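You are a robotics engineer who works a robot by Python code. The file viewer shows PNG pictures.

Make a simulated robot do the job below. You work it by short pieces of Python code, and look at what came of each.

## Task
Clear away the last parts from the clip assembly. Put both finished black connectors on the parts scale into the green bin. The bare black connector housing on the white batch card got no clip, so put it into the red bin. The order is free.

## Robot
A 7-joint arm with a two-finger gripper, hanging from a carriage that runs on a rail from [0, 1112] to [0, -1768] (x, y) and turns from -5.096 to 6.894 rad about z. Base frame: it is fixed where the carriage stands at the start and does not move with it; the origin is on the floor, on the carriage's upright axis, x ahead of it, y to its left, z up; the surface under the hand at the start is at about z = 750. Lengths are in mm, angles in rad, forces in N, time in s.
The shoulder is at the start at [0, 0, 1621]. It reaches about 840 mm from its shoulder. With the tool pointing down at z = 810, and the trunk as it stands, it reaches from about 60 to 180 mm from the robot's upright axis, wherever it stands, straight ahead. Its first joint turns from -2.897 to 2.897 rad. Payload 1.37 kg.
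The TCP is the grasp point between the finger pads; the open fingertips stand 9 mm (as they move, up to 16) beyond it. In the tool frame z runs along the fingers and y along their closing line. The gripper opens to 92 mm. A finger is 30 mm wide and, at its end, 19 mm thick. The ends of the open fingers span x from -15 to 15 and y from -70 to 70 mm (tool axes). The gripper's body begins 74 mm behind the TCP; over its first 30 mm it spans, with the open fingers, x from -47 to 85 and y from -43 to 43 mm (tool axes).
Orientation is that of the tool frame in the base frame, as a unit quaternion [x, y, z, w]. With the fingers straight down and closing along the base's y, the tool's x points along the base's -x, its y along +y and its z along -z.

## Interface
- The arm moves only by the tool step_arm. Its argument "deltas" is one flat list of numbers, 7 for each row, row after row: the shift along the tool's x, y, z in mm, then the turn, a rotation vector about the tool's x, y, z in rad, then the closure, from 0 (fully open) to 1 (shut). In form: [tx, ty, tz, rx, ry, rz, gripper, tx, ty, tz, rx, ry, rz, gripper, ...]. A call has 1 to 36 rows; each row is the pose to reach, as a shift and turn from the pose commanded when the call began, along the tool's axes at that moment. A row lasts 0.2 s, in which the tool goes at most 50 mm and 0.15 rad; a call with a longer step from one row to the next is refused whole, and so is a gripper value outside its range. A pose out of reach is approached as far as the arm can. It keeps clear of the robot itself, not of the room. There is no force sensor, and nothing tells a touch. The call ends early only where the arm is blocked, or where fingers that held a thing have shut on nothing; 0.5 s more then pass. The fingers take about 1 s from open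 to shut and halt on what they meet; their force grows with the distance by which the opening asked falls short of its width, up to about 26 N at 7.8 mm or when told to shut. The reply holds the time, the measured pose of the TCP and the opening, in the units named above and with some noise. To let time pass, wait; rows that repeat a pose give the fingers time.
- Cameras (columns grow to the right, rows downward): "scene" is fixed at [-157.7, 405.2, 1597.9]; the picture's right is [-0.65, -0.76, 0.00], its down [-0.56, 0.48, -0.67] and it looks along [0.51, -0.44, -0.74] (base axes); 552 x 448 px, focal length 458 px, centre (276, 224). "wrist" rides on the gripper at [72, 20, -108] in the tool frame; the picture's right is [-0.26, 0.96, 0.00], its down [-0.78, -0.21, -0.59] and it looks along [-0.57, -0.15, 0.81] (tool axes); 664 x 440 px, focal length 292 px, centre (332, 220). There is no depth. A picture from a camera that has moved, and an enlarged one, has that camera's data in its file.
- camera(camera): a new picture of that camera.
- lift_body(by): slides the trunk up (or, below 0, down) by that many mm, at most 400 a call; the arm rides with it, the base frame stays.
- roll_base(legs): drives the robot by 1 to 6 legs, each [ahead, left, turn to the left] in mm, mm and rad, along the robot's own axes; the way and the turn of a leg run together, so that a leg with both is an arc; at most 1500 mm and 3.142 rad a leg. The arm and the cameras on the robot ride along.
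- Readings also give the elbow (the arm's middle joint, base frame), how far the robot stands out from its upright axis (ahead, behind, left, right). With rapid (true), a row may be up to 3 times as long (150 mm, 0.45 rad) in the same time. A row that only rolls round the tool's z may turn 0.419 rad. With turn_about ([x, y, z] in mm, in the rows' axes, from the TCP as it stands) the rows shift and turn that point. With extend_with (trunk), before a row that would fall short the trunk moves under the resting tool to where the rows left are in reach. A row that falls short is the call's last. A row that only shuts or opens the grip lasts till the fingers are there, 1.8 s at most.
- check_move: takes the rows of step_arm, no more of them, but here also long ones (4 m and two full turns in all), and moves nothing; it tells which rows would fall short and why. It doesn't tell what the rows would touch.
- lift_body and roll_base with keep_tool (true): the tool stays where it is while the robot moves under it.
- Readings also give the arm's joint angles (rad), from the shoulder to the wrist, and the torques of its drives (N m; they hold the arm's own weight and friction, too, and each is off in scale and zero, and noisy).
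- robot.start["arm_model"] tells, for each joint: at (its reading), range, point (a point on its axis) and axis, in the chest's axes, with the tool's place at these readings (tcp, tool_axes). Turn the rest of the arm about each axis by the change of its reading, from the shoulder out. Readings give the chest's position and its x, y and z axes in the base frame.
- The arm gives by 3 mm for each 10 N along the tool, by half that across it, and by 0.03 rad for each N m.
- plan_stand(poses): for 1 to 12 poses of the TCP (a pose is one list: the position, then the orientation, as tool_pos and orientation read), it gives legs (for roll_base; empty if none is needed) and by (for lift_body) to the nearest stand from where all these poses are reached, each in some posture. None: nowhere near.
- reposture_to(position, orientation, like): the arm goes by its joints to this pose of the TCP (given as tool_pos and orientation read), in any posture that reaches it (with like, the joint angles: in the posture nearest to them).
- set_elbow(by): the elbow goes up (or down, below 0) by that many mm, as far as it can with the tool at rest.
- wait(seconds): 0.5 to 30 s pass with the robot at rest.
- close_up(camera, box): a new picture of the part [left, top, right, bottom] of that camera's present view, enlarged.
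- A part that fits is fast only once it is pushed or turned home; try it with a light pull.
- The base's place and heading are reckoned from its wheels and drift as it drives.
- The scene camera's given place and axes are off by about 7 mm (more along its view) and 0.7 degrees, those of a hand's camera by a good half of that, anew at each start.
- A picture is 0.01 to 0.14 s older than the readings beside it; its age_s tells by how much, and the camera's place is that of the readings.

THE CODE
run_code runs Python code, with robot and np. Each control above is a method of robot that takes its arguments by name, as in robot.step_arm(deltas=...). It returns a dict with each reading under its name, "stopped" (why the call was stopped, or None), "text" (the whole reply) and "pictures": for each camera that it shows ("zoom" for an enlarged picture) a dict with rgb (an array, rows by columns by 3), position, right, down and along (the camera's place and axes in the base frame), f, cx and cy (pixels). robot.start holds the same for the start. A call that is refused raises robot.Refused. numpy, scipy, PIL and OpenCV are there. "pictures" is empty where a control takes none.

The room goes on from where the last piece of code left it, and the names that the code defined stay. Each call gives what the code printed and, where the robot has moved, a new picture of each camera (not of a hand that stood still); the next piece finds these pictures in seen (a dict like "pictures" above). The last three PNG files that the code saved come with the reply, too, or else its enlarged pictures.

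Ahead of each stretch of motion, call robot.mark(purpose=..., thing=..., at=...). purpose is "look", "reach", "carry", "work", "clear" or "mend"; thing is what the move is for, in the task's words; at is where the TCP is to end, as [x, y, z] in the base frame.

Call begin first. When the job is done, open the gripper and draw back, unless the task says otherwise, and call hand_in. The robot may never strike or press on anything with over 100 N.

Request:
begin()

```text
The code runs in /workdir/runs/start0.
clock: 0.0
tool_pos: [322.0, -190.4, 1097.2]
orientation: [0.001, 1.0, 0.0, 0.0]
gripper_width: 91.5
joint angles: [0.372, 0.089, 0.084, 1.525, 0.0, -1.698, -0.372]
joint torques: [-0.62, 8.99, 8.18, 7.08, -0.83, -0.01, 0.01]
elbow: [70.1, -28.3, 1319.0]
trunk travel left (down, up): [-660.0, 0.0]
robot x, y, heading: [0.3, 1.2, -0.005]
stands out: [383.0, 94.0, 100.0, 261.0]
chest position: [0.6, -0.8, 1621.5]
chest axes: [[1.0, 0.0, 0.0], [0.0, 1.0, 0.0], [0.0, 0.0, 1.0]]
at 0 s; pictures: scene, wrist
```

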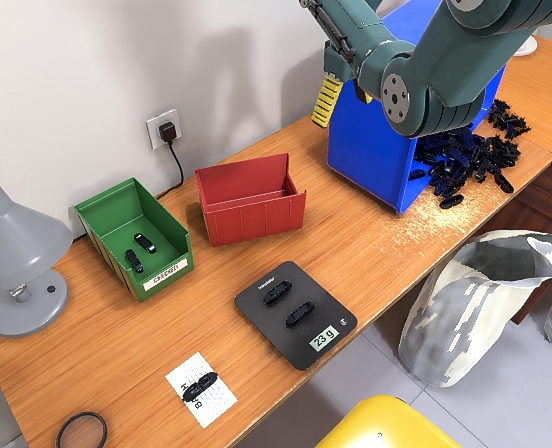

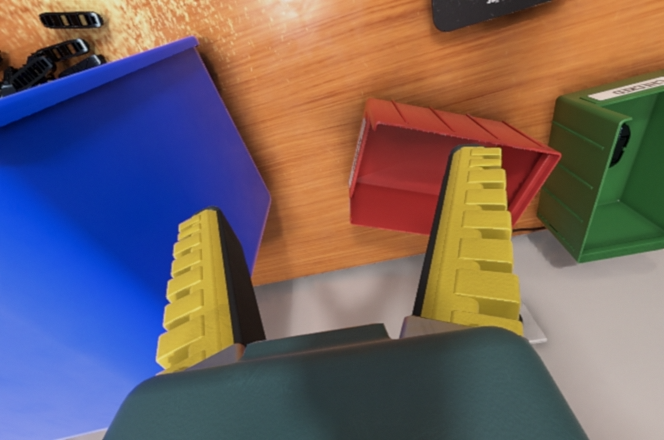

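```python
import json
from PIL import Image
s=robot.start
for k,v in s.items():
    if k!='pictures': print(k, v)
for c,p in s['pictures'].items():
    print(c,{k:v for k,v in p.items() if k!='rgb'})
z1=robot.close_up(camera='scene',box=[230,255,362,375])['pictures']['zoom']
z2=robot.close_up(camera='scene',box=[155,345,250,435])['pictures']['zoom']
z3=robot.close_up(camera='scene',box=[65,140,320,315])['pictures']['zoom']
for z in (z1,z2,z3): print({k:(v if k!='rgb' else v.shape) for k,v in z.items()})
```

```text
stopped None
text clock: 0.0
tool_pos: [322.0, -190.4, 1097.2]
orientation: [0.001, 1.0, 0.0, 0.0]
gripper_width: 91.5
joint angles: [0.372, 0.089, 0.084, 1.525, 0.0, -1.698, -0.372]
joint torques: [-0.62, 8.99, 8.18, 7.08, -0.83, -0.01, 0.01]
elbow: [70.1, -28.3, 1319.0]
trunk travel left (down, up): [-660.0, 0.0]
robot x, y, heading: [0.3, 1.2, -0.005]
stands out: [383.0, 94.0, 100.0, 261.0]
chest position: [0.6, -0.8, 1621.5]
chest axes: [[1.0, 0.0, 0.0], [0.0, 1.0, 0.0], [0.0, 0.0, 1.0]]
clock 0.0
tool_pos [322.0, -190.4, 1097.2]
orientation [0.001, 1.0, 0.0, 0.0]
gripper_width 91.5
joint angles [0.372, 0.089, 0.084, 1.525, 0.0, -1.698, -0.372]
joint torques [-0.62, 8.99, 8.18, 7.08, -0.83, -0.01, 0.01]
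elbow [70.1, -28.3, 1319.0]
trunk travel left (down, up) [-660.0, 0.0]
robot x, y, heading [0.3, 1.2, -0.005]
stands out [383.0, 94.0, 100.0, 261.0]
chest position [0.6, -0.8, 1621.5]
chest axes [[1.0, 0.0, 0.0], [0.0, 1.0, 0.0], [0.0, 0.0, 1.0]]
arm_model {'at': [0.37228, 0.08988, 0.0829, 1.52507, 0.0, -1.69786, -0.3721], 'range': [[-2.86234, 2.86234], [-1.15192, 2.16421], [-0.45379, 1.65806], [0.03491, 2.56563], [-2.86234, 2.86234], [-2.00713, 2.00713], [-3.00197, 3.00197]], 'point': [[0.0, 0.0, 98.3], [0.0, 0.0, 0.0], [13.0, -5.1, -155.2], [70.2, -27.4, -302.8], [160.4, -62.6, -325.7], [321.5, -190.3, -300.6], [321.5, -190.3, -370.6]], 'axis': [[0.0, 0.0, -1.0], [-0.3637, -0.9315, 0.0], [-0.3637, -0.9315, 0.0], [-0.3637, -0.9315, 0.0], [0.924, -0.3607, 0.1267], [-0.3637, -0.9315, 0.0001], [0.0, -0.0001, -1.0]], 'slides': [False, False, False, False, False, False, False], 'tcp': [321.5, -190.3, -523.6], 'tool_axes': [[-1.0, 0.0001, 0.0], [0.0001, 1.0, -0.0001], [0.0, -0.0001, -1.0]]}
scene {'position': array([-157.7,  405.2, 1597.9]), 'right': array([-0.6543, -0.7562,  0.    ]), 'down': array([-0.5604,  0.4849, -0.6715]), 'along': array([ 0.5078, -0.4394, -0.741 ]), 'f': 457.7, 'cx': 276.0, 'cy': 224.0, 'age_s': 0.04}
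wrist {'position': array([ 250.6, -169.3, 1205.3]), 'right': array([ 2.627e-01,  9.648e-01, -4.000e-04]), 'down': array([ 0.7789, -0.2118,  0.5902]), 'along': array([ 0.5694, -0.1554, -0.8073]), 'f': 291.5, 'cx': 332.0, 'cy': 220.0, 'age_s': 0.038}
{'position': array([-157.7,  405.2, 1597.9]), 'right': array([-0.6543, -0.7562,  0.    ]), 'down': array([-0.5604,  0.4849, -0.6715]), 'along': array([ 0.5078, -0.4394, -0.741 ]), 'f': 1708.8, 'cx': 201.3, 'cy': -115.7, 'age_s': 0.04, 'rgb': (448, 552, 3)}
{'position': array([-157.7,  405.2, 1597.9]), 'right': array([-0.6543, -0.7562,  0.    ]), 'down': array([-0.5604,  0.4849, -0.6715]), 'along': array([ 0.5078, -0.4394, -0.741 ]), 'f': 2278.4, 'cx': 641.9, 'cy': -602.3, 'age_s': 0.04, 'rgb': (448, 552, 3)}
{'position': array([-157.7,  405.2, 1597.9]), 'right': array([-0.6543, -0.7562,  0.    ]), 'down': array([-0.5604,  0.4849, -0.6715]), 'along': array([ 0.5078, -0.4394, -0.741 ]), 'f': 990.8, 'cx': 456.8, 'cy': 216.4, 'age_s': 0.04, 'rgb': (448, 552, 3)}
at 0 s; pictures: 002_zoom.png, 003_zoom.png, 004_zoom.png
```

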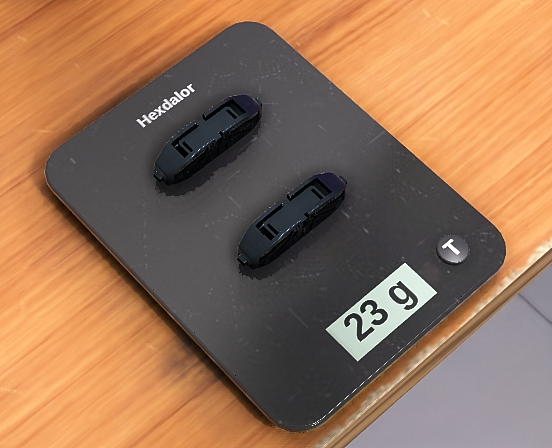

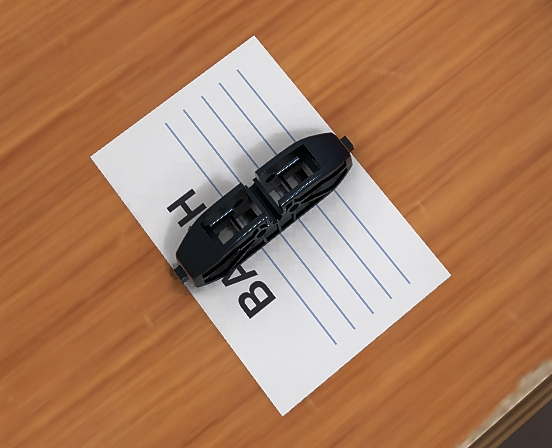

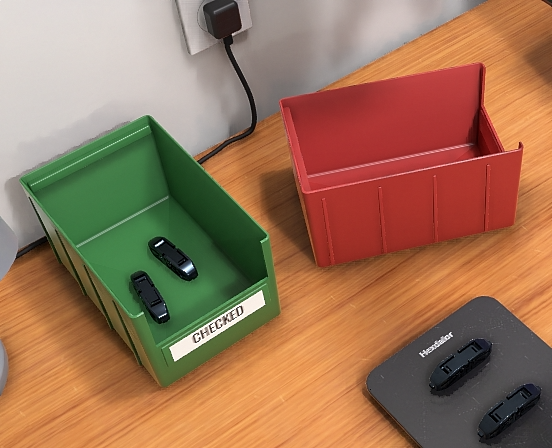

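```python
from scipy.spatial.transform import Rotation as R
np.set_printoptions(precision=1,suppress=True)
def ray(p,u,v):
    d=np.array(p['along'])+np.array(p['right'])*(u-p['cx'])/p['f']+np.array(p['down'])*(v-p['cy'])/p['f']
    return np.array(p['position'],float),d/np.linalg.norm(d)
def onz(p,u,v,z):
    o,d=ray(p,u,v); return o+d*(z-o[2])/d[2]
def proj(p,X):
    d=np.array(X,float)-p['position']; w=d@p['along']
    return np.array([p['cx']+p['f']*(d@p['right'])/w,p['cy']+p['f']*(d@p['down'])/w])
def tri(*obs):
    A=np.zeros((3,3));b=np.zeros(3);rs=[]
    for p,u,v in obs:
        o,d=ray(p,u,v);M=np.eye(3)-np.outer(d,d);A+=M;b+=M@o;rs.append((o,M))
    X=np.linalg.solve(A,b)
    return X,[round(float(np.linalg.norm(M@(X-o))),1) for o,M in rs]
S0=s['pictures']['scene'];W0=s['pictures']['wrist']
print('conn A',onz(z1,158,174,775),onz(z1,261,101,775))
print('conn B',onz(z1,241,258,775),onz(z1,345,180,775))
print('housing',onz(z2,177,274,758),onz(z2,349,143,758))
print('card',[onz(z2,u,v,750) for u,v in [(91,157),(254,36),(451,274),(283,416)]])
print('scale',[onz(z1,u,v,768) for u,v in [(35,165),(250,12),(516,253),(298,442)]])
print('red rim',[onz(z3,u,v,830) for u,v in [(281,100),(484,63),(521,147),(305,194)]])
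print('red base',[onz(z3,u,v,750) for u,v in [(318,267),(514,226)]])
print('green rim',[onz(z3,u,v,830) for u,v in [(21,180),(148,116),(268,236),(136,316)]])
print('green base',[onz(z3,u,v,750) for u,v in [(163,388),(279,315)]])
zw=robot.close_up(camera='wrist',box=[332,0,664,280])['pictures']['zoom']
zw2=robot.close_up(camera='wrist',box=[0,0,332,300])['pictures']['zoom']
z4=robot.close_up(camera='scene',box=[290,0,552,240])['pictures']['zoom']
```

```text
conn A [255.6  79.8 775. ] [254.5   2.5 775. ]
conn B [185.3  79.9 775. ] [183.9   2.9 775. ]
housing [200.2 322.3 758. ] [199.5 244.7 758. ]
card [array([263.5, 321.7, 750. ]), array([264.1, 245.7, 750. ]), array([136.8, 244.4, 750. ]), array([135.8, 320.9, 750. ])]
scale [array([309.7, 126.2, 768. ]), array([311.5, -40.3, 768. ]), array([ 91.9, -38.9, 768. ]), array([ 91.1, 125.2, 768. ])]
red rim [array([642.2, -14.9, 830. ]), array([ 537.4, -240. ,  830. ]), array([ 400.7, -172.8,  830. ]), array([499. ,  51.3, 830. ])]
red base [array([466.6,  67.6, 750. ]), array([ 369.3, -137.4,  750. ])]
green rim [array([717.2, 271.6, 830. ]), array([719.2, 116.7, 830. ]), array([474.9, 114.3, 830. ]), array([472.3, 266.7, 830. ])]
green base [array([440.4, 275.5, 750. ]), array([440. , 137.1, 750. ])]
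at 0 s; pictures: 005_zoom.png, 006_zoom.png, 007_zoom.png
```

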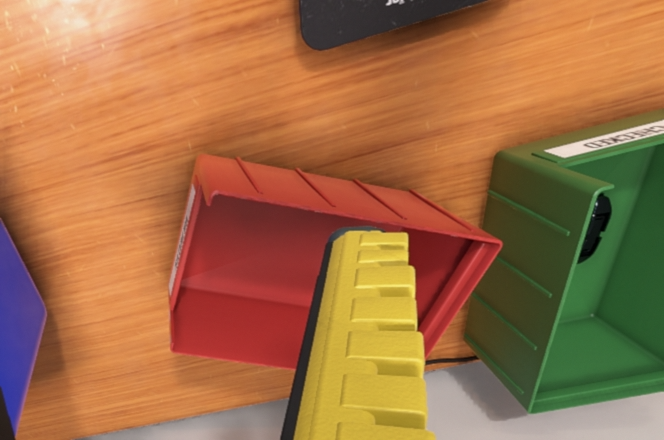

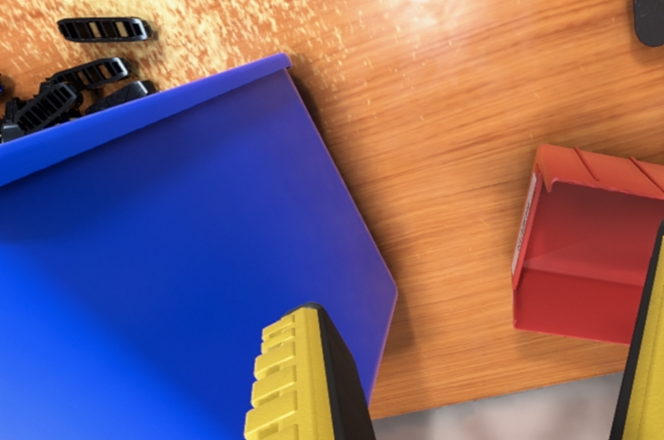

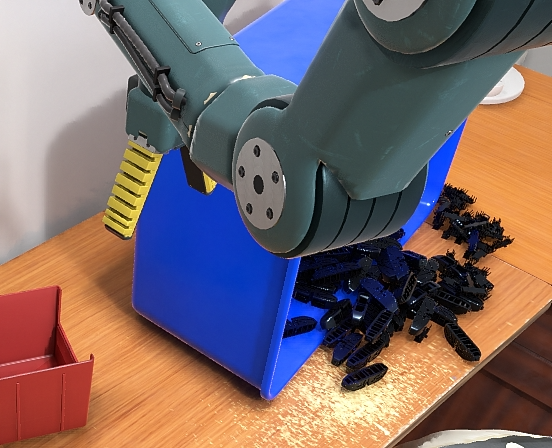

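```python
for n,a,b in [('red rim near-left',(305,194),(501,243)),('red rim near right',(521,147),(213,193)),('red far right',(484,63),(172,349)),('red base',(514,226),(198,155)),
  ('green far right',(148,116),(530,411)),('green near right',(268,236),(608,187)),('green base',(279,315),(497,153))]:
    print(n,*tri((z3,*a),(zw,*b)))
print('scale corner',*tri((z1,250,21),(zw,309,45)))
print('blue base',*tri((z4,270,399),(zw2,290,58)),*tri((z4,133,306),(zw2,397,290)))
def quat(yaw,tilt=0):
    # yaw about base z from the start orientation
    return (R.from_euler('z',yaw)*R.from_quat([0,1,0,0])).as_quat()
for yaw in (np.pi/2,-np.pi/2):
  q=list(quat(yaw))
  P={'A':[255,41,780],'B':[185,41,780],'H':[200,283,762],'G':[540,200,790],'R':[480,-70,790]}
  for k,v in P.items():
    r=robot.plan_stand(poses=[v+q,[v[0],v[1],920]+q]); print(round(yaw,2),k,r['text'])
  r=robot.plan_stand(poses=[v+q for v in P.values()]+[[v[0],v[1],920]+q for v in P.values()]); print('all',r['text'])
```

```text
red rim near-left [469.8  66.7 863.2] [0.6, 0.6]
red rim near right [ 371.8 -146.5  865.6] [2.8, 2.8]
red far right [ 502.3 -208.9  866.4] [1.6, 1.6]
red base [ 375.5 -146.2  737.1] [1.8, 1.8]
green far right [679.2 129.6 863.4] [1.2, 1.2]
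green near right [440.1 129.5 869.9] [1.5, 1.5]
green base [448.6 132.9 737. ] [0.5, 0.5]
scale corner [310.4 -42.4 756.7] [2.3, 2.3]
blue base [ 236.4 -347.7  763.3] [2.2, 2.2] [ 487.5 -345.3  765.2] [2.1, 2.1]
1.57 A legs: []
by: -200.0
1.57 B legs: []
by: -200.0
1.57 H legs: []
by: -300.0
1.57 G legs: [[0.0, 150.0, 0.0]]
by: -500.0
1.57 R legs: []
by: -500.0
all legs: None
by: None
-1.57 A legs: []
by: -200.0
-1.57 B legs: []
by: -200.0
-1.57 H legs: []
by: -300.0
-1.57 G legs: [[0.0, 150.0, 0.0]]
by: -500.0
-1.57 R legs: []
by: -500.0
all legs: None
by: None
at 0 s; pictures: scene, wrist
```

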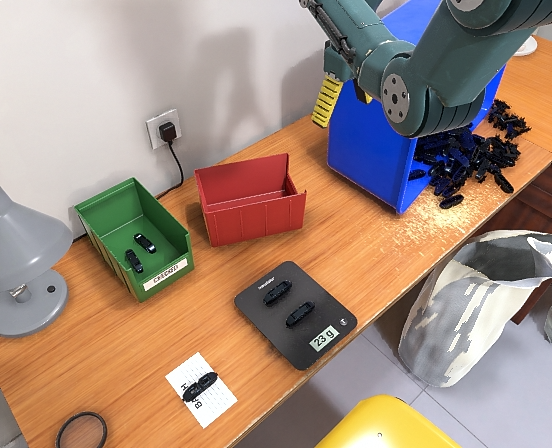

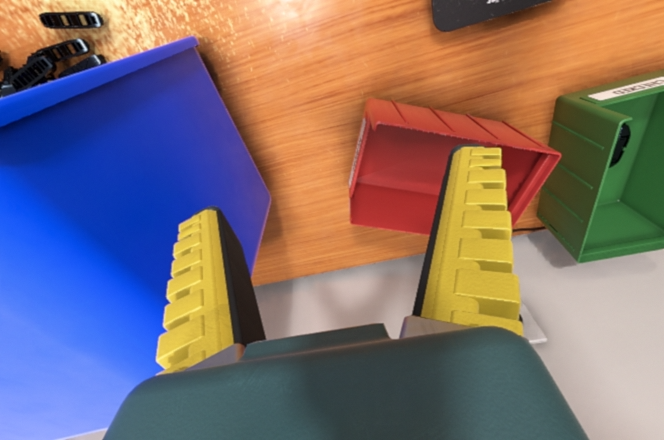

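```python
print('green rim',[onz(z3,u,v,866) for u,v in [(21,180),(148,116),(268,236),(136,316)]])
print('red rim',[onz(z3,u,v,866) for u,v in [(281,100),(484,63),(521,147),(305,194)]])
zg=robot.close_up(camera='scene',box=[70,170,200,305])['pictures']['zoom']
print('in green',[onz(z3,u,v,758) for u,v in [(153,240),(194,277),(137,272),(163,322)]])
q90=list(quat(np.pi/2));q0=list(quat(0));q65=list(quat(np.radians(65)))
for zt in (880,900,920):
  for gx in (500,540,580):
    poses=[[255,41,778]+q90,[185,41,778]+q90,[200,283,762]+q90,[185,41,850]+q90,[200,283,850]+q90,[gx,175,768]+q0,[gx,200,zt]+q0,[480,-70,768]+q65,[480,-70,zt]+q65,[300,130,zt]+q65]
    print(zt,gx,robot.plan_stand(poses=poses)['text'].replace('\n',' '))
am=s['arm_model']
def fk(q):
    T=np.eye(4);pts=[]
    for i in range(7):
        a=np.array(am['axis'][i],float);a/=np.linalg.norm(a);p=np.array(am['point'][i],float)
        pts.append(T[:3,:3]@p+T[:3,3])
        Ri=R.from_rotvec(a*(q[i]-am['at'][i])).as_matrix();Ti=np.eye(4);Ti[:3,:3]=Ri;Ti[:3,3]=p-Ri@p
        T=T@Ti
    return T[:3,:3]@np.array(am['tcp'])+T[:3,3],T[:3,:3]@np.array(am['tool_axes']).T,np.array(pts)
from scipy.optimize import least_squares
lo,hi=np.array(am['range']).T
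def ik(pos,qt,chest,q0_=None):
    q0_=np.array(am['at']) if q0_ is None else q0_
    Rt=R.from_quat(qt)
    def f(q):
        p,Rm,_=fk(q)
        return np.r_[p+chest-pos,200*(R.from_matrix(Rm)*Rt.inv()).as_rotvec(),0.5*(q-q0_)]
    r=least_squares(f,q0_,bounds=(lo,hi))
    return r.x,np.linalg.norm(r.fun[:6]),fk(r.x)[2]+chest
for cy,by in [(150,-350),(150,-400),(200,-400)]:
    print(cy,by)
    for p in [[255,41,778]+q90,[185,41,778]+q90,[200,283,762]+q90,[185,41,860]+q90,[200,283,860]+q90,[500,175,768]+q0,[580,175,768]+q0,[500,200,910]+q0,[480,-70,768]+q65,[480,-70,910]+q65,[300,130,910]+q65]:
        q,e,pts=ik(np.array(p[:3]),p[3:],np.array([0,cy,1621+by]))
        print('  ',p[:3],np.round(q,2).tolist(),round(e,1),pts[3])
```

```text
green rim [array([676.2, 277.9, 866. ]), array([678.1, 130.2, 866. ]), array([445.3, 128. , 866. ]), array([442.8, 273.2, 866. ])]
red rim [array([604.7,   4.8, 866. ]), array([ 504.8, -209.7,  866. ]), array([ 374.5, -145.7,  866. ]), array([468.2,  67.9, 866. ])]
in green [array([613.5, 187.8, 758. ]), array([537.2, 180.6, 758. ]), array([583.9, 223.9, 758. ]), array([506. , 236.2, 758. ])]
880 500 legs: [] by: -400.0
880 540 legs: [[0.0, 150.0, 0.0]] by: -400.0
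880 580 legs: None by: None
900 500 legs: [] by: -400.0
900 540 legs: [[0.0, 150.0, 0.0]] by: -400.0
900 580 legs: None by: None
920 500 legs: None by: None
920 540 legs: None by: None
920 580 legs: None by: None
150 -350
   [255, 41, 778] [0.18, -0.25, 0.15, 1.93, 0.0, -1.83, -1.76] 0.0 [-19.6 153.7 961.3]
   [185, 41, 778] [0.25, -0.46, 0.13, 2.12, 0.0, -1.79, -1.82] 0.0 [-83.2 171.  972.2]
   [200, 283, 762] [-0.84, -0.37, 0.12, 2.0, 0.0, -1.76, -0.73] 0.0 [-40.2 105.1 965.7]
   [185, 41, 860] [0.25, -0.68, 0.61, 2.07, 0.0, -2.01, -1.82] 0.0 [-70.5 167.8 991.6]
   [200, 283, 860] [-0.84, -0.63, 0.69, 1.94, 0.0, -2.01, -0.73] 0.0 [-30.9 115.5 991.6]
   [500, 175, 768] [-0.17, 0.63, -0.04, 0.96, 0.0, -1.54, 0.17] 0.0 [ 203.8  185.1 1034.2]
   [580, 175, 768] [-0.15, 1.11, -0.22, 0.34, -0.01, -1.14, 0.15] 23.3 [ 278.9  192.8 1129.3]
   [500, 200, 910] [-0.22, 0.59, 0.15, 1.24, 0.0, -1.98, 0.22] 0.0 [ 212.3  197.5 1049.9]
   [480, -70, 768] [0.32, 0.82, -0.11, 0.72, 0.0, -1.42, -1.45] 0.0 [ 229.8   75.1 1068.6]
   [480, -70, 910] [0.32, 0.71, 0.1, 1.1, 0.0, -1.91, -1.45] 0.0 [ 226.4   76.2 1069.9]
   [300, 130, 910] [-0.14, -0.7, 1.29, 1.42, 0.0, -2.01, -1.0] 0.0 [  15.7  152.1 1041.6]
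150 -400
   [255, 41, 778] [0.18, -0.25, 0.22, 2.03, 0.0, -1.99, -1.76] 0.0 [ -9.  151.7 913.2]
   [185, 41, 778] [0.25, -0.46, 0.2, 2.23, 0.0, -1.96, -1.82] 0.0 [-74.  168.7 921.8]
   [200, 283, 762] [-0.84, -0.38, 0.19, 2.12, 0.0, -1.93, -0.73] 0.0 [-35.2 110.7 916.4]
   [185, 41, 860] [0.25, -1.02, 1.19, 1.84, 0.0, -2.01, -1.82] 0.0 [-70.5 167.8 991.6]
   [200, 283, 860] [-0.84, -0.95, 1.25, 1.7, 0.0, -2.01, -0.73] 0.0 [-30.9 115.5 991.6]
   [500, 175, 768] [-0.17, 0.58, 0.04, 1.1, 0.0, -1.72, 0.17] 0.0 [200.8 184.6 983.3]
   [580, 175, 768] [-0.15, 1.19, -0.22, 0.34, -0.0, -1.28, 0.15] 8.7 [ 289.5  193.5 1102.8]
   [500, 200, 910] [-0.22, 0.43, 0.68, 0.9, 0.0, -2.01, 0.22] 0.0 [ 214.8  198.  1041.6]
   [480, -70, 768] [0.32, 0.73, -0.02, 0.92, 0.0, -1.63, -1.45] 0.0 [ 220.4   78.1 1009. ]
   [480, -70, 910] [0.32, 0.67, 0.32, 1.02, 0.0, -2.01, -1.45] 0.0 [ 233.7   73.8 1041.6]
   [300, 130, 910] [-0.14, -0.88, 1.66, 1.25, -0.0, -2.01, -1.0] 3.7 [  13.9  151.9 1035.3]
200 -400
   [255, 41, 778] [0.36, -0.18, 0.22, 1.95, 0.0, -1.99, -1.93] 0.0 [ 13.5 195.  913.4]
   [185, 41, 778] [0.46, -0.36, 0.21, 2.14, 0.0, -1.98, -2.03] 0.0 [-39.8 219.7 916. ]
   [200, 283, 762] [-0.68, -0.46, 0.18, 2.19, 0.0, -1.91, -0.9] 0.0 [-61.2 151.  921.6]
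   [185, 41, 860] [0.46, -0.93, 1.26, 1.68, 0.0, -2.01, -2.03] 0.0 [-38.  218.8 991.6]
   [200, 283, 860] [-0.68, -1.02, 1.19, 1.83, 0.0, -2.01, -0.9] 0.0 [-55.2 155.7 991.6]
   [500, 175, 768] [-0.07, 0.58, 0.04, 1.1, 0.0, -1.72, 0.07] 0.0 [203.2 214.4 983.3]
   [580, 175, 768] [-0.06, 1.19, -0.22, 0.34, -0.0, -1.28, 0.06] 8.7 [ 292.2  218.4 1102.8]
   [500, 200, 910] [-0.12, 0.41, 0.71, 0.89, 0.0, -2.01, 0.12] 0.0 [ 216.   226.3 1041.6]
   [480, -70, 768] [0.4, 0.9, -0.09, 0.72, 0.0, -1.52, -1.54] 0.0 [ 237.6   98.8 1040.6]
   [480, -70, 910] [0.4, 0.85, 0.09, 1.01, 0.0, -1.96, -1.54] 0.0 [ 243.3   96.4 1055.8]
   [300, 130, 910] [0.03, -0.84, 1.66, 1.2, -0.0, -2.01, -1.17] 3.2 [  21.9  199.3 1036. ]
at 0 s; pictures: scene, wrist, 021_zoom.png
```

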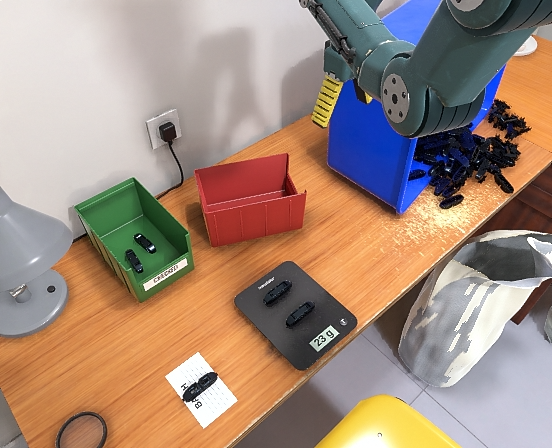

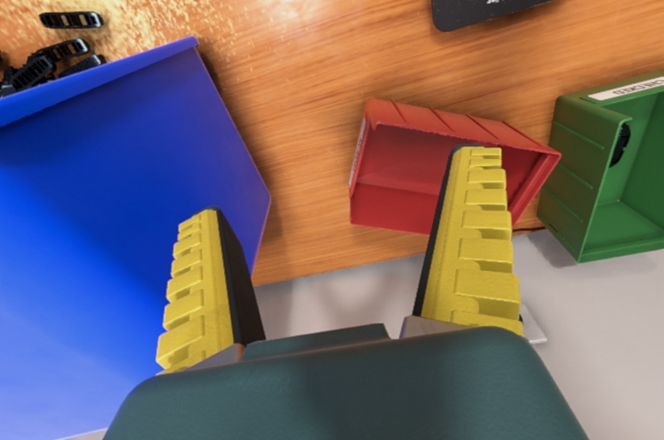

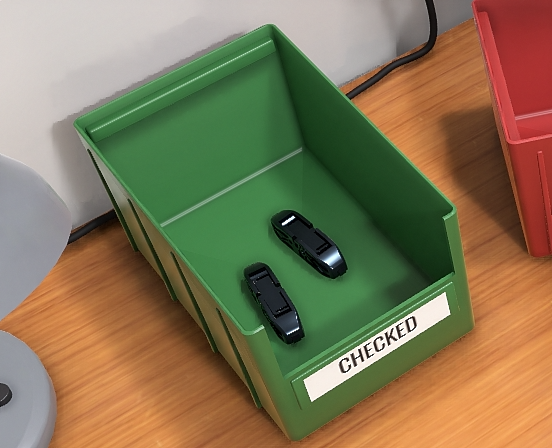

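```python
q,e,pts=ik(np.array([322,-40,897.]),q0,np.array([0,150,1251.]));print(np.round(q,2).tolist(),e,pts[3])
def show(r):
    print({k:r[k] for k in ('stopped','clock','tool_pos','orientation','gripper_width','joint angles','joint torques','elbow','chest position','robot x, y, heading') if k in r})
assert e<1
robot.mark(purpose='reach',thing='first finished black connector on the parts scale',at=[255,41,778])
r=robot.roll_base(legs=[[0,150,0]]);show(r)
W1=robot.camera(camera='wrist')['pictures']['wrist']
Image.fromarray(W1['rgb']).save('w1.png')
assert r['stopped'] is None
r=robot.lift_body(by=-170,keep_tool=True);show(r)
assert r['stopped'] is None and r['tool_pos'][2]>1090
r=robot.lift_body(by=-195);show(r)
```

```text
[0.37, -0.33, 1.19, 1.15, 0.0, -2.01, -0.37] 0.005724317814359663 [  84.1  117.3 1028.6]
{'stopped': None, 'clock': 1.6, 'tool_pos': [322.2, -40.1, 1098.1], 'orientation': [0.0, 1.0, 0.0, 0.0], 'gripper_width': 91.5, 'joint angles': [0.372, 0.089, 0.084, 1.525, 0.0, -1.698, -0.372], 'joint torques': [-0.21, 9.5, 8.1, 7.2, -0.76, -0.07, 0.01], 'elbow': [69.9, 121.3, 1318.2], 'chest position': [-0.4, 149.1, 1619.7], 'robot x, y, heading': [0.4, 152.6, 0.009]}
{'stopped': None, 'clock': 5.7, 'tool_pos': [321.4, -40.1, 1097.2], 'orientation': [0.0, 1.0, 0.0, 0.0], 'gripper_width': 91.5, 'joint angles': [0.372, 0.089, 0.188, 1.735, 0.0, -2.012, -0.372], 'joint torques': [-0.35, 9.52, 8.46, 6.61, -0.76, 0.0, -0.01], 'elbow': [84.1, 119.7, 1229.9], 'chest position': [-0.3, 149.8, 1523.1], 'robot x, y, heading': [0.2, 147.2, 0.002]}
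{'stopped': None, 'clock': 8.7, 'tool_pos': [322.3, -40.1, 904.6], 'orientation': [0.0, 1.0, 0.0, 0.0], 'gripper_width': 91.5, 'joint angles': [0.372, 0.091, 0.185, 1.738, 0.0, -2.012, -0.372], 'joint torques': [-0.41, 9.03, 8.41, 6.56, -0.75, 0.07, 0.01], 'elbow': [82.7, 114.5, 1033.0], 'chest position': [-0.0, 150.1, 1330.0], 'robot x, y, heading': [0.3, 147.2, 0.002]}
at 9 s; pictures: scene, wrist, w1.png
```

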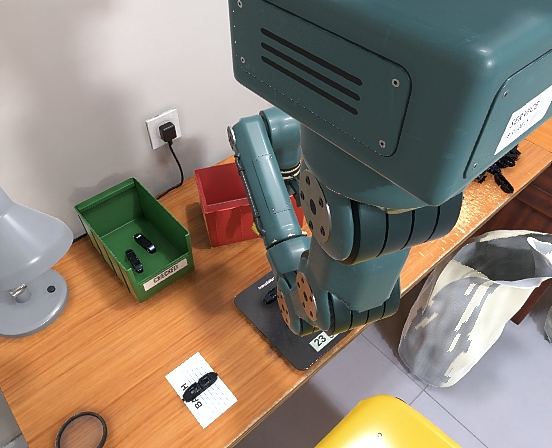

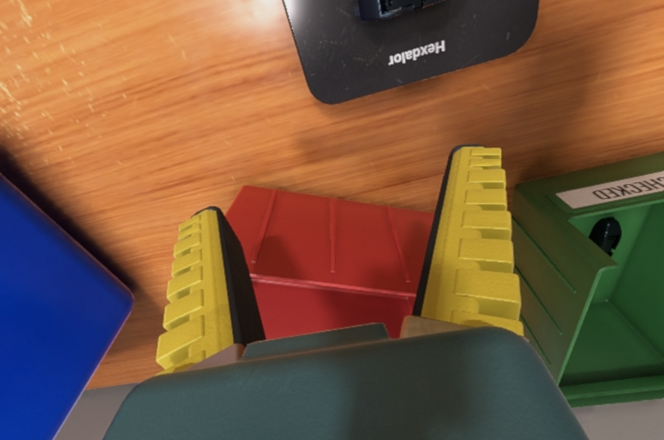

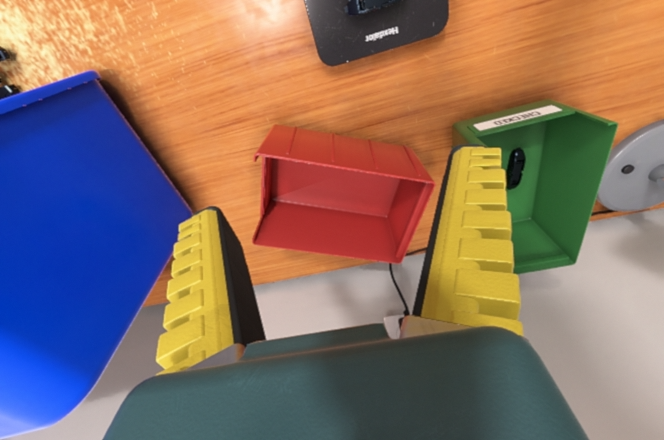

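```python
W2=seen['wrist'];S2=seen['scene']
print(r['text'])
print('red base',*tri((W0,370,98.5),(W1,275,125),(W2,245,186)))
print('logo H',*tri((W1,397,30),(W2,444,46)),onz(z1,140,125,765))
print('green base',*tri((W0,558,97),(W1,455,125),(W2,517,185)))
from scipy.interpolate import PchipInterpolator, CubicSpline
R0=R.from_quat([0,1,0,0])
def ori(yaw,tilt=0):
    # yaw (deg) about base z; tilt (deg): fingers lean toward the tool's -x (forward at yaw 0)
    return R.from_euler('z',yaw,degrees=True)*R.from_euler('y',-tilt,degrees=True)*R0
cur=dict(p=np.array(r['tool_pos']),R=R.from_quat(r['orientation']))
state=np.array([*r['tool_pos'],0,0,92.])   # x y z yaw tilt opening
def path(wps,vmax=38,wmax=7.5,ease=True):
    P=np.vstack([state]+[np.array(w,float) for w in wps])
    cost=lambda D:np.maximum(np.linalg.norm(D[:,:3],axis=1)/vmax,np.linalg.norm(D[:,3:5],axis=1)/wmax)
    t=np.r_[0,np.cumsum(np.maximum(cost(np.diff(P,axis=0)),1e-3))]
    f=PchipInterpolator(t,P,axis=0);tt=np.linspace(0,t[-1],600);Q=f(tt)
    c=np.r_[0,np.cumsum(cost(np.diff(Q,axis=0))+1e-9)]
    n=int(np.ceil(c[-1]+(1.2 if ease else 0)))
    w=np.ones(n)
    if ease and n>=3: w[0]=0.5;w[-1]=0.35
    u=np.cumsum(w)/w.sum()*c[-1]
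    return f(np.interp(u,c,tt))
def rows(Q):
    out=[]
    for w in Q:
        d=cur['R'].inv().apply(w[:3]-cur['p']);rv=(cur['R'].inv()*ori(w[3],w[4])).as_rotvec()
        out+=[*d,*rv,float(np.clip(1-w[5]/92,0,1))]
    return [float(x) for x in out]
def go(Q,**kw):
    global state,last
    last=robot.step_arm(deltas=rows(Q),**kw);show(last)
    state=np.array(Q[-1],float)
    if last['stopped'] is None and np.linalg.norm(np.array(last['tool_pos'])-state[:3])<4:
        cur['p']=state[:3].copy();cur['R']=ori(state[3],state[4])
    else:
        print('SHORT',last['text']);cur['p']=np.array(last['tool_pos']);cur['R']=R.from_quat(last['orientation']);state[:3]=cur['p']
        raise RuntimeError('move ended short')
    return last
Q=path([[257,40,835,90,0,52]])
c=robot.check_move(deltas=rows(Q));print(len(Q),c['text'],c.keys())
```

```text
clock: 8.7
tool_pos: [322.3, -40.1, 904.6]
orientation: [0.0, 1.0, 0.0, 0.0]
gripper_width: 91.5
joint angles: [0.372, 0.091, 0.185, 1.738, 0.0, -2.012, -0.372]
joint torques: [-0.41, 9.03, 8.41, 6.56, -0.75, 0.07, 0.01]
elbow: [82.7, 114.5, 1033.0]
trunk travel left (down, up): [-368.0, 292.0]
robot x, y, heading: [0.3, 147.2, 0.002]
stands out: [391.0, 94.0, 100.0, 261.0]
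chest position: [-0.0, 150.1, 1330.0]
chest axes: [[1.0, 0.0027, 0.0], [-0.0027, 1.0, 0.0], [0.0, 0.0, 1.0]]
red base [ 370.8 -143.9  749.1] [0.6, 0.4, 0.2]
logo H [294.9  55.1 759.5] [0.4, 0.4] [293.2  62.3 765. ]
green base [445.7 128.9 743.5] [0.8, 0.9, 1.0]
14 every row is in reach dict_keys(['stopped', 'text', 'every row is in reach', 'pictures'])
at 9 s; pictures: scene, wrist
```

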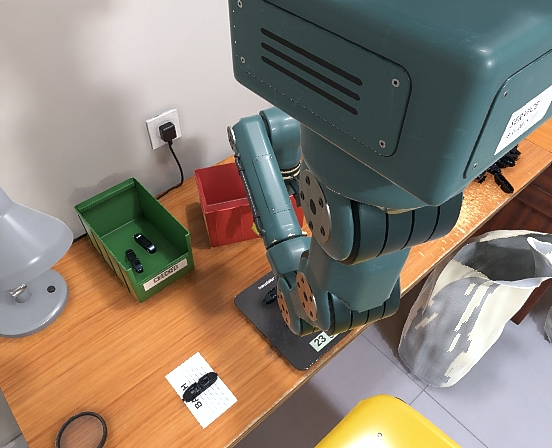

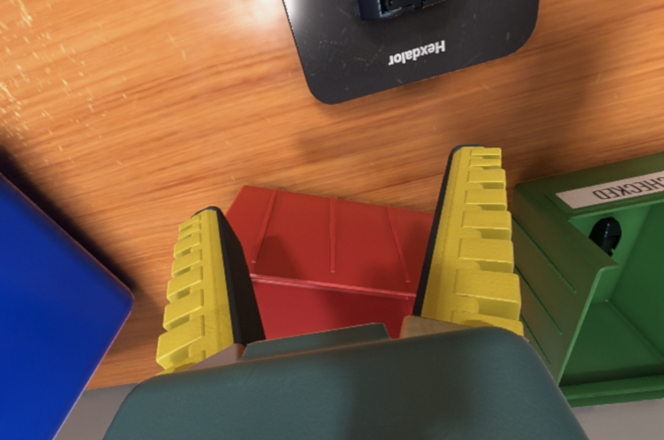

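```python
robot.mark(purpose='reach',thing='first finished black connector on the parts scale',at=[256,36,782])
Q=path([[256,36,835,90,0,52]])
r=go(Q);W3=r['pictures'].get('wrist') or robot.camera(camera='wrist')['pictures']['wrist']
z5=robot.close_up(camera='wrist',box=[240,60,480,220])['pictures']['zoom']
```

```text
{'stopped': None, 'clock': 11.7, 'tool_pos': [257.0, 36.1, 833.2], 'orientation': [0.709, -0.705, -0.001, -0.001], 'gripper_width': 53.7, 'joint angles': [0.206, -0.244, 0.148, 1.911, 0.003, -1.815, -1.777], 'joint torques': [-0.51, 4.93, 6.61, 7.27, -0.77, 0.03, 0.0], 'elbow': [-16.6, 153.0, 1021.1], 'chest position': [0.1, 150.1, 1329.9], 'robot x, y, heading': [0.3, 147.2, 0.002]}
at 12 s; pictures: scene, wrist, 041_zoom.png
```

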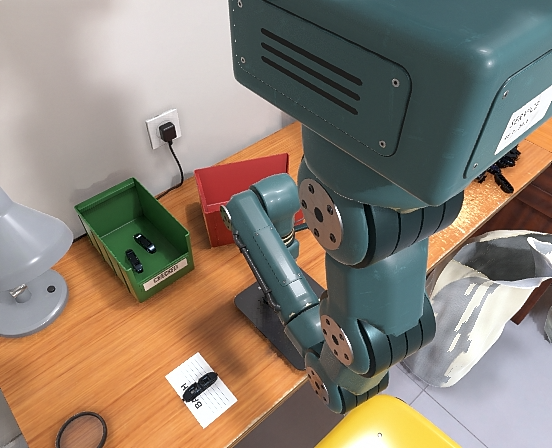

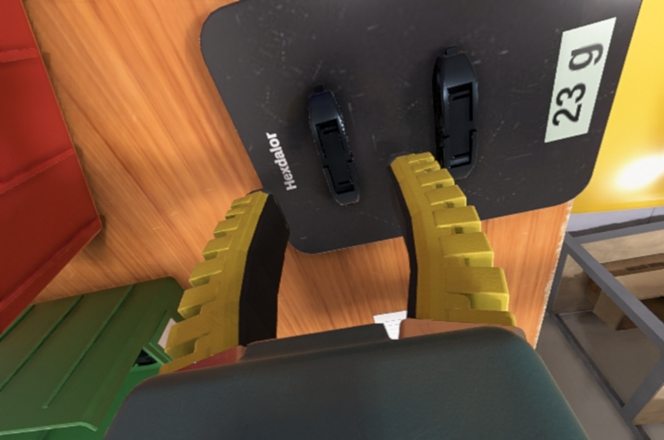

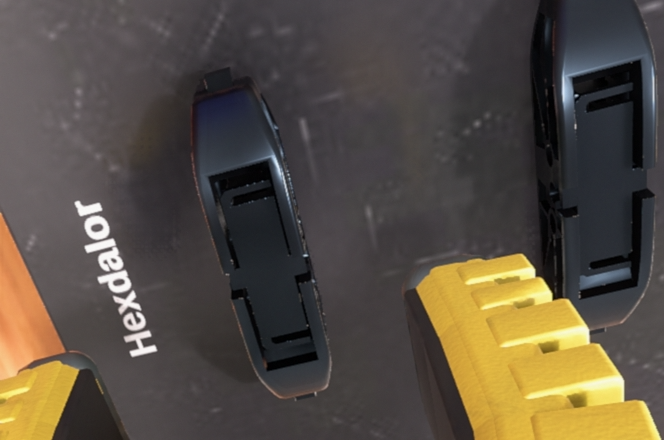

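```python
import cv2
def ortho(p,x0,x1,y0,y1,z,sc=4,grid=10,gam=1.0):
    # top view: up = +x, left = +y
    xs=np.arange(x1,x0,-1/sc);ys=np.arange(y1,y0,-1/sc)
    X,Y=np.meshgrid(xs,ys,indexing='ij');D=np.stack([X,Y,np.full_like(X,z)],-1)-p['position']
    w=D@p['along'];u=p['cx']+p['f']*(D@p['right'])/w-0.5;v=p['cy']+p['f']*(D@p['down'])/w-0.5
    im=cv2.remap(np.ascontiguousarray(p['rgb']),u.astype('f4'),v.astype('f4'),cv2.INTER_CUBIC)
    if gam!=1: im=(255*(im/255.)**gam).astype('u1')
    if grid:
        ov=im.copy()
        for x in range(int(np.ceil(x0/grid))*grid,int(x1)+1,grid):
            cv2.line(ov,(0,int((x1-x)*sc)),(im.shape[1],int((x1-x)*sc)),(0,255,255),1)
        for y in range(int(np.ceil(y0/grid))*grid,int(y1)+1,grid):
            cv2.line(ov,(int((y1-y)*sc),0),(int((y1-y)*sc),im.shape[0]),(0,255,255),1)
        im=cv2.addWeighted(ov,.25,im,.75,0)
        for x in range(int(np.ceil(x0/grid))*grid,int(x1)+1,grid): cv2.putText(im,str(x),(0,int((x1-x)*sc)),0,.35,(255,255,0),1)
        for y in range(int(np.ceil(y0/grid))*grid,int(y1)+1,grid): cv2.putText(im,str(y),(int((y1-y)*sc),10),0,.35,(255,255,0),1)
    return im
ims=[ortho(p,230,320,-15,85,762,gam=.7) for p in (z1,W1,W2,z5)]
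Image.fromarray(np.vstack([np.hstack(ims[:2]),np.hstack(ims[2:])])).save('o.png')
def logo(p,z=762):
    im=ortho(p,280,308,0,75,z,grid=0).astype(float).min(-1);m=np.clip(im-np.median(im)-50,0,None)
    i,j=np.indices(m.shape);X=np.array([308-(m*i).sum()/m.sum()/4,75-(m*j).sum()/m.sum()/4,z]);return X,proj(p,X)
L=[logo(p) for p in (z1,W1,W2,z5)];print(L)
print(tri((W1,*L[1][1]),(W2,*L[2][1]),(z5,*L[3][1])))
print(tri((z1,*L[0][1]),(z5,*L[3][1])))
# display corners: size in both cameras
dz1=[(326,329),(405,263),(437,292),(358,361)];dw=[(544,141),(562,32),(617,17),(588,133)]
for z in (755,760,765,770):
    a=np.array([onz(z1,*u,z) for u in dz1]);b=np.array([onz(W3,*u,z) for u in dw])
    print(z,np.linalg.norm(a.mean(0)-onz(z1,*L[0][1],z)),np.linalg.norm(b.mean(0)-onz(z5,*L[3][1],z)),a.mean(0),b.mean(0))
for z in (765,770,775,780):
    print(z,'tabs',onz(z5,217,70,z),onz(z5,306,398,z),'window',[onz(z5,u,v,z)[:2] for u,v in [(209,177),(270,160),(318,359),(267,372)]])
```

```text
[(array([295.1,  40.1, 762. ]), array([167.2, 105.2])), (array([293.7,  35.5, 762. ]), array([381.9,  34.2])), (array([294.2,  33.4, 762. ]), array([415.6,  53.4])), (array([290.9,  36.5, 762. ]), array([116.2, 278.2]))]
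(array([293.2,  35.6, 760.4]), [0.7, 2.1, 2.4])
(array([294.1,  38.6, 759.1]), [2.3, 2.3])
755 179.37528732785745 185.8578970920311 [119.5  35.6 755. ] [107.1  39.7 755. ]
760 178.31125074387452 180.86171706267544 [117.9  37.8 760. ] [110.6  37.7 760. ]
765 177.24721415989148 175.86553703331975 [116.2  40.  765. ] [114.1  35.7 765. ]
770 176.1831775759085 170.86935700396407 [114.6  42.2 770. ] [117.6  33.7 770. ]
765 tabs [253.9  -2.4 765. ] [254.1  80.1 765. ] window [array([261.8,  18. ]), array([247.9,  17.9]), array([248.5,  69.3]), array([261.9,  69.7])]
770 tabs [253.4  -3.3 770. ] [253.6  76.8 770. ] window [array([261.1,  16.5]), array([247.6,  16.4]), array([248.2,  66.4]), array([261.2,  66.7])]
775 tabs [252.9  -4.2 775. ] [253.1  73.5 775. ] window [array([260.4,  15. ]), array([247.3,  14.9]), array([247.9,  63.4]), array([260.5,  63.8])]
780 tabs [252.4  -5.2 780. ] [252.6  70.3 780. ] window [array([259.7,  13.5]), array([247. ,  13.4]), array([247.5,  60.4]), array([259.8,  60.8])]
at 12 s; pictures: o.png
```

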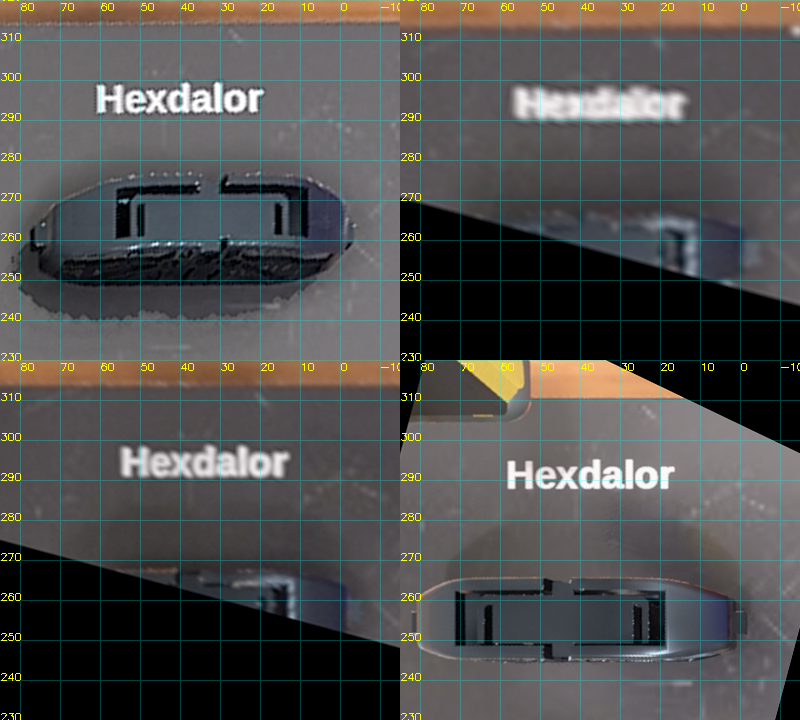

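```python
def totool(p,r):
    Rt=R.from_quat(r['orientation']).inv();q=dict(p)
    q['position']=Rt.apply(p['position']-np.array(r['tool_pos']))
    for k in ('right','down','along'): q[k]=Rt.apply(p[k])
    return q
zt=robot.close_up(camera='wrist',box=[230,120,450,266])['pictures']['zoom']
T5=totool(z5,r);T0=totool(W0,s)
for z in (6,9,12,15,18): print(z,onz(T5,403,290,z),onz(T5,93,368,z),'open',onz(T0,452,153,z),onz(T0,218,209,z))
ims=[ortho(p,420,700,110,300,760,sc=2.5,grid=20,gam=.7) for p in (zg,W1,W2)]
Image.fromarray(np.hstack(ims)).save('o.png')
Image.fromarray(zt['rgb']).save('t.png')
print('floor back corners',onz(zg,163,224,752),onz(zg,302,149,752))
print('rim',[onz(zg,u,v,866) for u,v in [(75,121),(271,25),(455,208),(247,333)]])
for z in (800,810,820):print('lip',z,onz(zg,291,378,z),onz(zg,455,275,z))
print('base',onz(zg,293,441,750),onz(zg,473,330,750))
```

```text
6 [12.1 27.9  6. ] [ 11.7 -23.7   6. ] open [11.2 56.2  6. ] [ 11.1 -51.1   6. ]
9 [10.6 28.1  9. ] [ 10.2 -24.9   9. ] open [ 9.6 57.1  9. ] [  9.6 -53.    9. ]
12 [ 9.1 28.3 12. ] [  8.6 -26.1  12. ] open [ 8.  58.1 12. ] [  8.  -54.9  12. ]
15 [ 7.5 28.5 15. ] [  7.1 -27.2  15. ] open [ 6.4 59.  15. ] [  6.4 -56.8  15. ]
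18 [ 6.  28.7 18. ] [  5.5 -28.4  18. ] open [ 4.9 59.9 18. ] [  4.8 -58.7  18. ]
floor back corners [666.7 254.1 752. ] [666.9 138.9 752. ]
rim [array([678.7, 277.3, 866. ]), array([678.1, 129.8, 866. ]), array([445.9, 127.1, 866. ]), array([444. , 275.9, 866. ])]
lip 800 [448.3 260.4 800. ] [450.3 135.3 800. ]
lip 810 [440.7 262.2 810. ] [442.7 138.7 810. ]
lip 820 [433.1 264.  820. ] [435. 142. 820.]
base [441.5 275.2 750. ] [439.5 136.  750. ]
at 12 s; pictures: o.png, t.png
```

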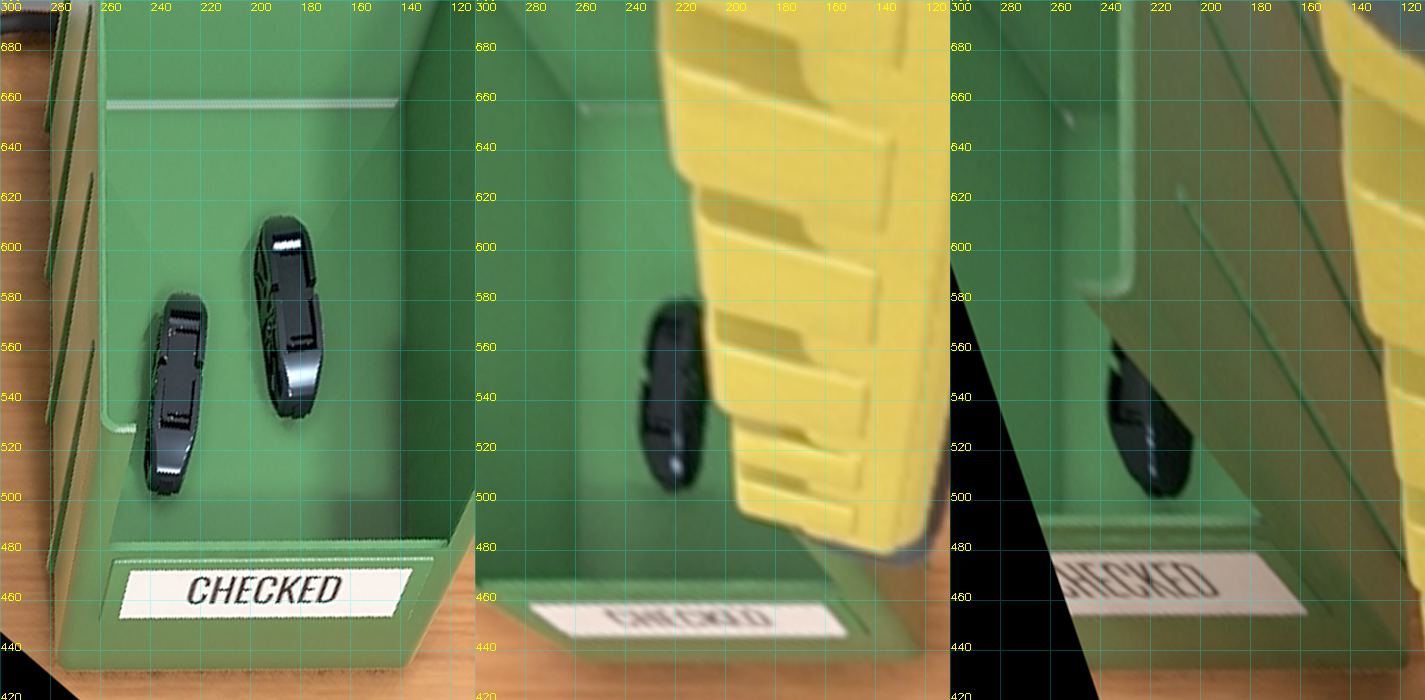

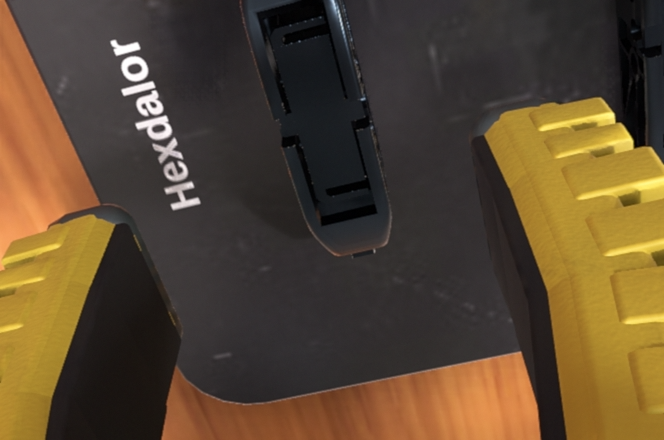

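```python
CAM=totool(W0,s)
def sync(n=10):
    ps=[];Rs=[]
    Mt=np.array([CAM[k] for k in ('right','down','along')]).T
    for i in range(n):
        c=robot.camera(camera='wrist');p=c['pictures']['wrist']
        Rw=R.from_matrix(np.array([p[k] for k in ('right','down','along')]).T@np.linalg.inv(Mt))
        Rs.append(Rw.as_quat());ps.append(c['tool_pos'] if 'tool_pos' in c else p['position']-Rw.apply(CAM['position']))
    return np.mean(ps,0),R.from_quat(Rs).mean(),np.std(ps,0)
p,Rm,sd=sync();print(p,sd,np.degrees((Rm*cur['R'].inv()).as_rotvec()))
assert np.linalg.norm(p-cur['p'])<4
cur['p']=p;state[:3]=p
robot.mark(purpose='reach',thing='first finished black connector on the parts scale',at=[254,34,782])
Q=path([[254,34,782,90,0,52]],vmax=22)
Q=np.vstack([Q,[254,34,782,90,0,12.2]])
r=go(Q)
z6=robot.close_up(camera='wrist',box=[200,90,480,300])['pictures']['zoom']
```

```text
[258.   36.7 833. ] [0. 0. 0.] [0.1 0.  0.1]
{'stopped': None, 'clock': 14.1, 'tool_pos': [251.1, 35.0, 783.3], 'orientation': [0.707, -0.707, -0.001, -0.002], 'gripper_width': 16.1, 'joint angles': [0.213, -0.232, 0.086, 1.796, 0.003, -1.651, -1.782], 'joint torques': [-0.62, 4.6, 6.07, 6.65, -0.75, 0.04, -0.01], 'elbow': [-24.0, 157.7, 1016.3], 'chest position': [0.1, 150.1, 1329.9], 'robot x, y, heading': [0.2, 147.2, 0.002]}
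at 14 s; pictures: scene, wrist, 055_zoom.png
```

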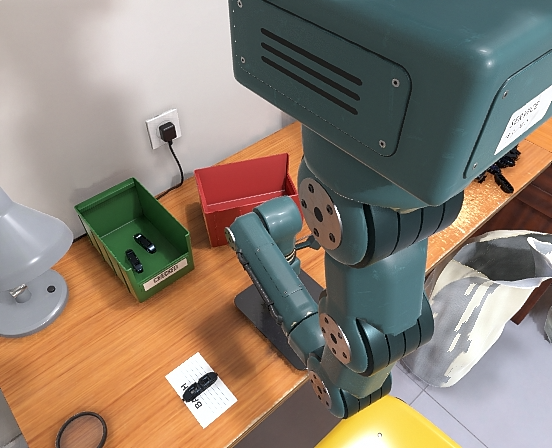

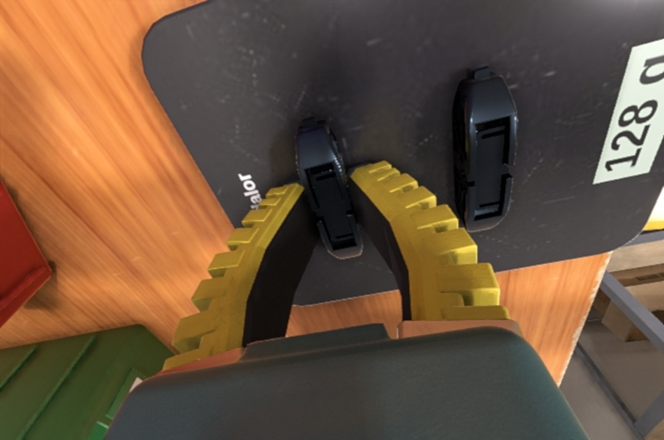

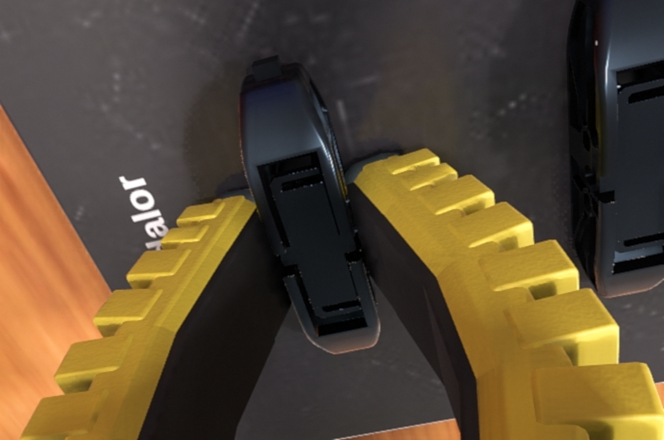

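```python
W4=seen['wrist'];r4=r
zB=robot.close_up(camera='wrist',box=[360,55,630,240])['pictures']['zoom']
p,_,_=sync(1);print(p)
cur['p']=np.mean([p,r['tool_pos'],[253.5,33.7,782.1],[253.5,33.7,782.1]],0);state[:3]=cur['p'];print(cur['p'])
Q=path([[state[0]+1,state[1]+1,812,90,0,12.2],[315,135,862,45,0,12.2],[405,192,862,8,0,12.2],[490,192,845,0,0,12.2]])
print(Q)
c=robot.check_move(deltas=rows(np.vstack([Q,[490,190,772,0,0,12.2]])));print(c['text'])
assert c['text'].startswith('every')
robot.mark(purpose='carry',thing='first finished black connector, into the green bin',at=[490,190,773])
r=go(Q)
W5=robot.camera(camera='wrist')['pictures']['wrist']
z7=robot.close_up(camera='wrist',box=[180,60,510,340])['pictures']['zoom']
z8=robot.close_up(camera='scene',box=[70,170,200,305])['pictures']['zoom']
```

```text
[252.8  35.4 782.9]
[252.7  34.5 782.6]
[[253.1  34.8 800.7  90.    0.   12.2]
 [259.7  45.9 831.   86.3   0.   12.2]
 [268.5  62.9 842.9  79.1   0.   12.2]
 [277.3  79.1 850.3  72.    0.   12.2]
 [286.3  94.8 855.4  64.8   0.   12.2]
 [295.7 110.  859.1  57.7   0.   12.2]
 [306.  124.5 861.4  50.5   0.   12.2]
 [317.8 137.9 862.   43.4   0.   12.2]
 [330.3 151.2 862.   36.2   0.   12.2]
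 [343.4 164.2 862.   29.1   0.   12.2]
 [358.6 176.4 862.   21.9   0.   12.2]
 [377.6 186.8 862.   14.8   0.   12.2]
 [406.7 192.  862.    7.7   0.   12.2]
 [442.4 192.  856.3   3.3   0.   12.2]
 [477.7 192.  847.9   0.7   0.   12.2]
 [490.  192.  845.   -0.    0.   12.2]]
every row is in reach
{'stopped': 'stopped in row 13: the held thing left the tool; the commanded pose is now the measured one', 'clock': 17.1, 'tool_pos': [382.1, 187.2, 862.4], 'orientation': [-0.116, 0.993, -0.001, -0.003], 'gripper_width': 13.1, 'joint angles': [-0.253, 0.093, 0.192, 1.578, -0.002, -1.868, 0.023], 'joint torques': [0.1, 9.31, 8.92, 7.44, -0.79, 0.11, -0.05], 'elbow': [89.1, 174.7, 1035.4], 'chest position': [-0.1, 150.1, 1329.9], 'robot x, y, heading': [0.3, 147.2, 0.002]}
SHORT clock: 17.1
tool_pos: [382.1, 187.2, 862.4]
orientation: [-0.116, 0.993, -0.001, -0.003]
gripper_width: 13.1
joint angles: [-0.253, 0.093, 0.192, 1.578, -0.002, -1.868, 0.023]
joint torques: [0.1, 9.31, 8.92, 7.44, -0.79, 0.11, -0.05]
elbow: [89.1, 174.7, 1035.4]
joints allow a turn about the tool's z of: [2.967, -2.967]
trunk travel left (down, up): [-369.0, 291.0]
robot x, y, heading: [0.3, 147.2, 0.002]
stands out: [432.0, 94.0, 138.0, 129.0]
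chest position: [-0.1, 150.1, 1329.9]
chest axes: [[1.0, 0.0027, -0.0001], [-0.0027, 1.0, 0.0], [0.0001, 0.0, 1.0]]
stopped in row 13: the held thing left the tool; the commanded pose is now the measured one
Traceback (most recent call last):
  File "code11", line 11, in <module>
    r=go(Q)
  File "code6", line 39, in go
    raise RuntimeError('move ended short')
RuntimeError: move ended short
at 17 s; pictures: scene, wrist, 057_zoom.png
```

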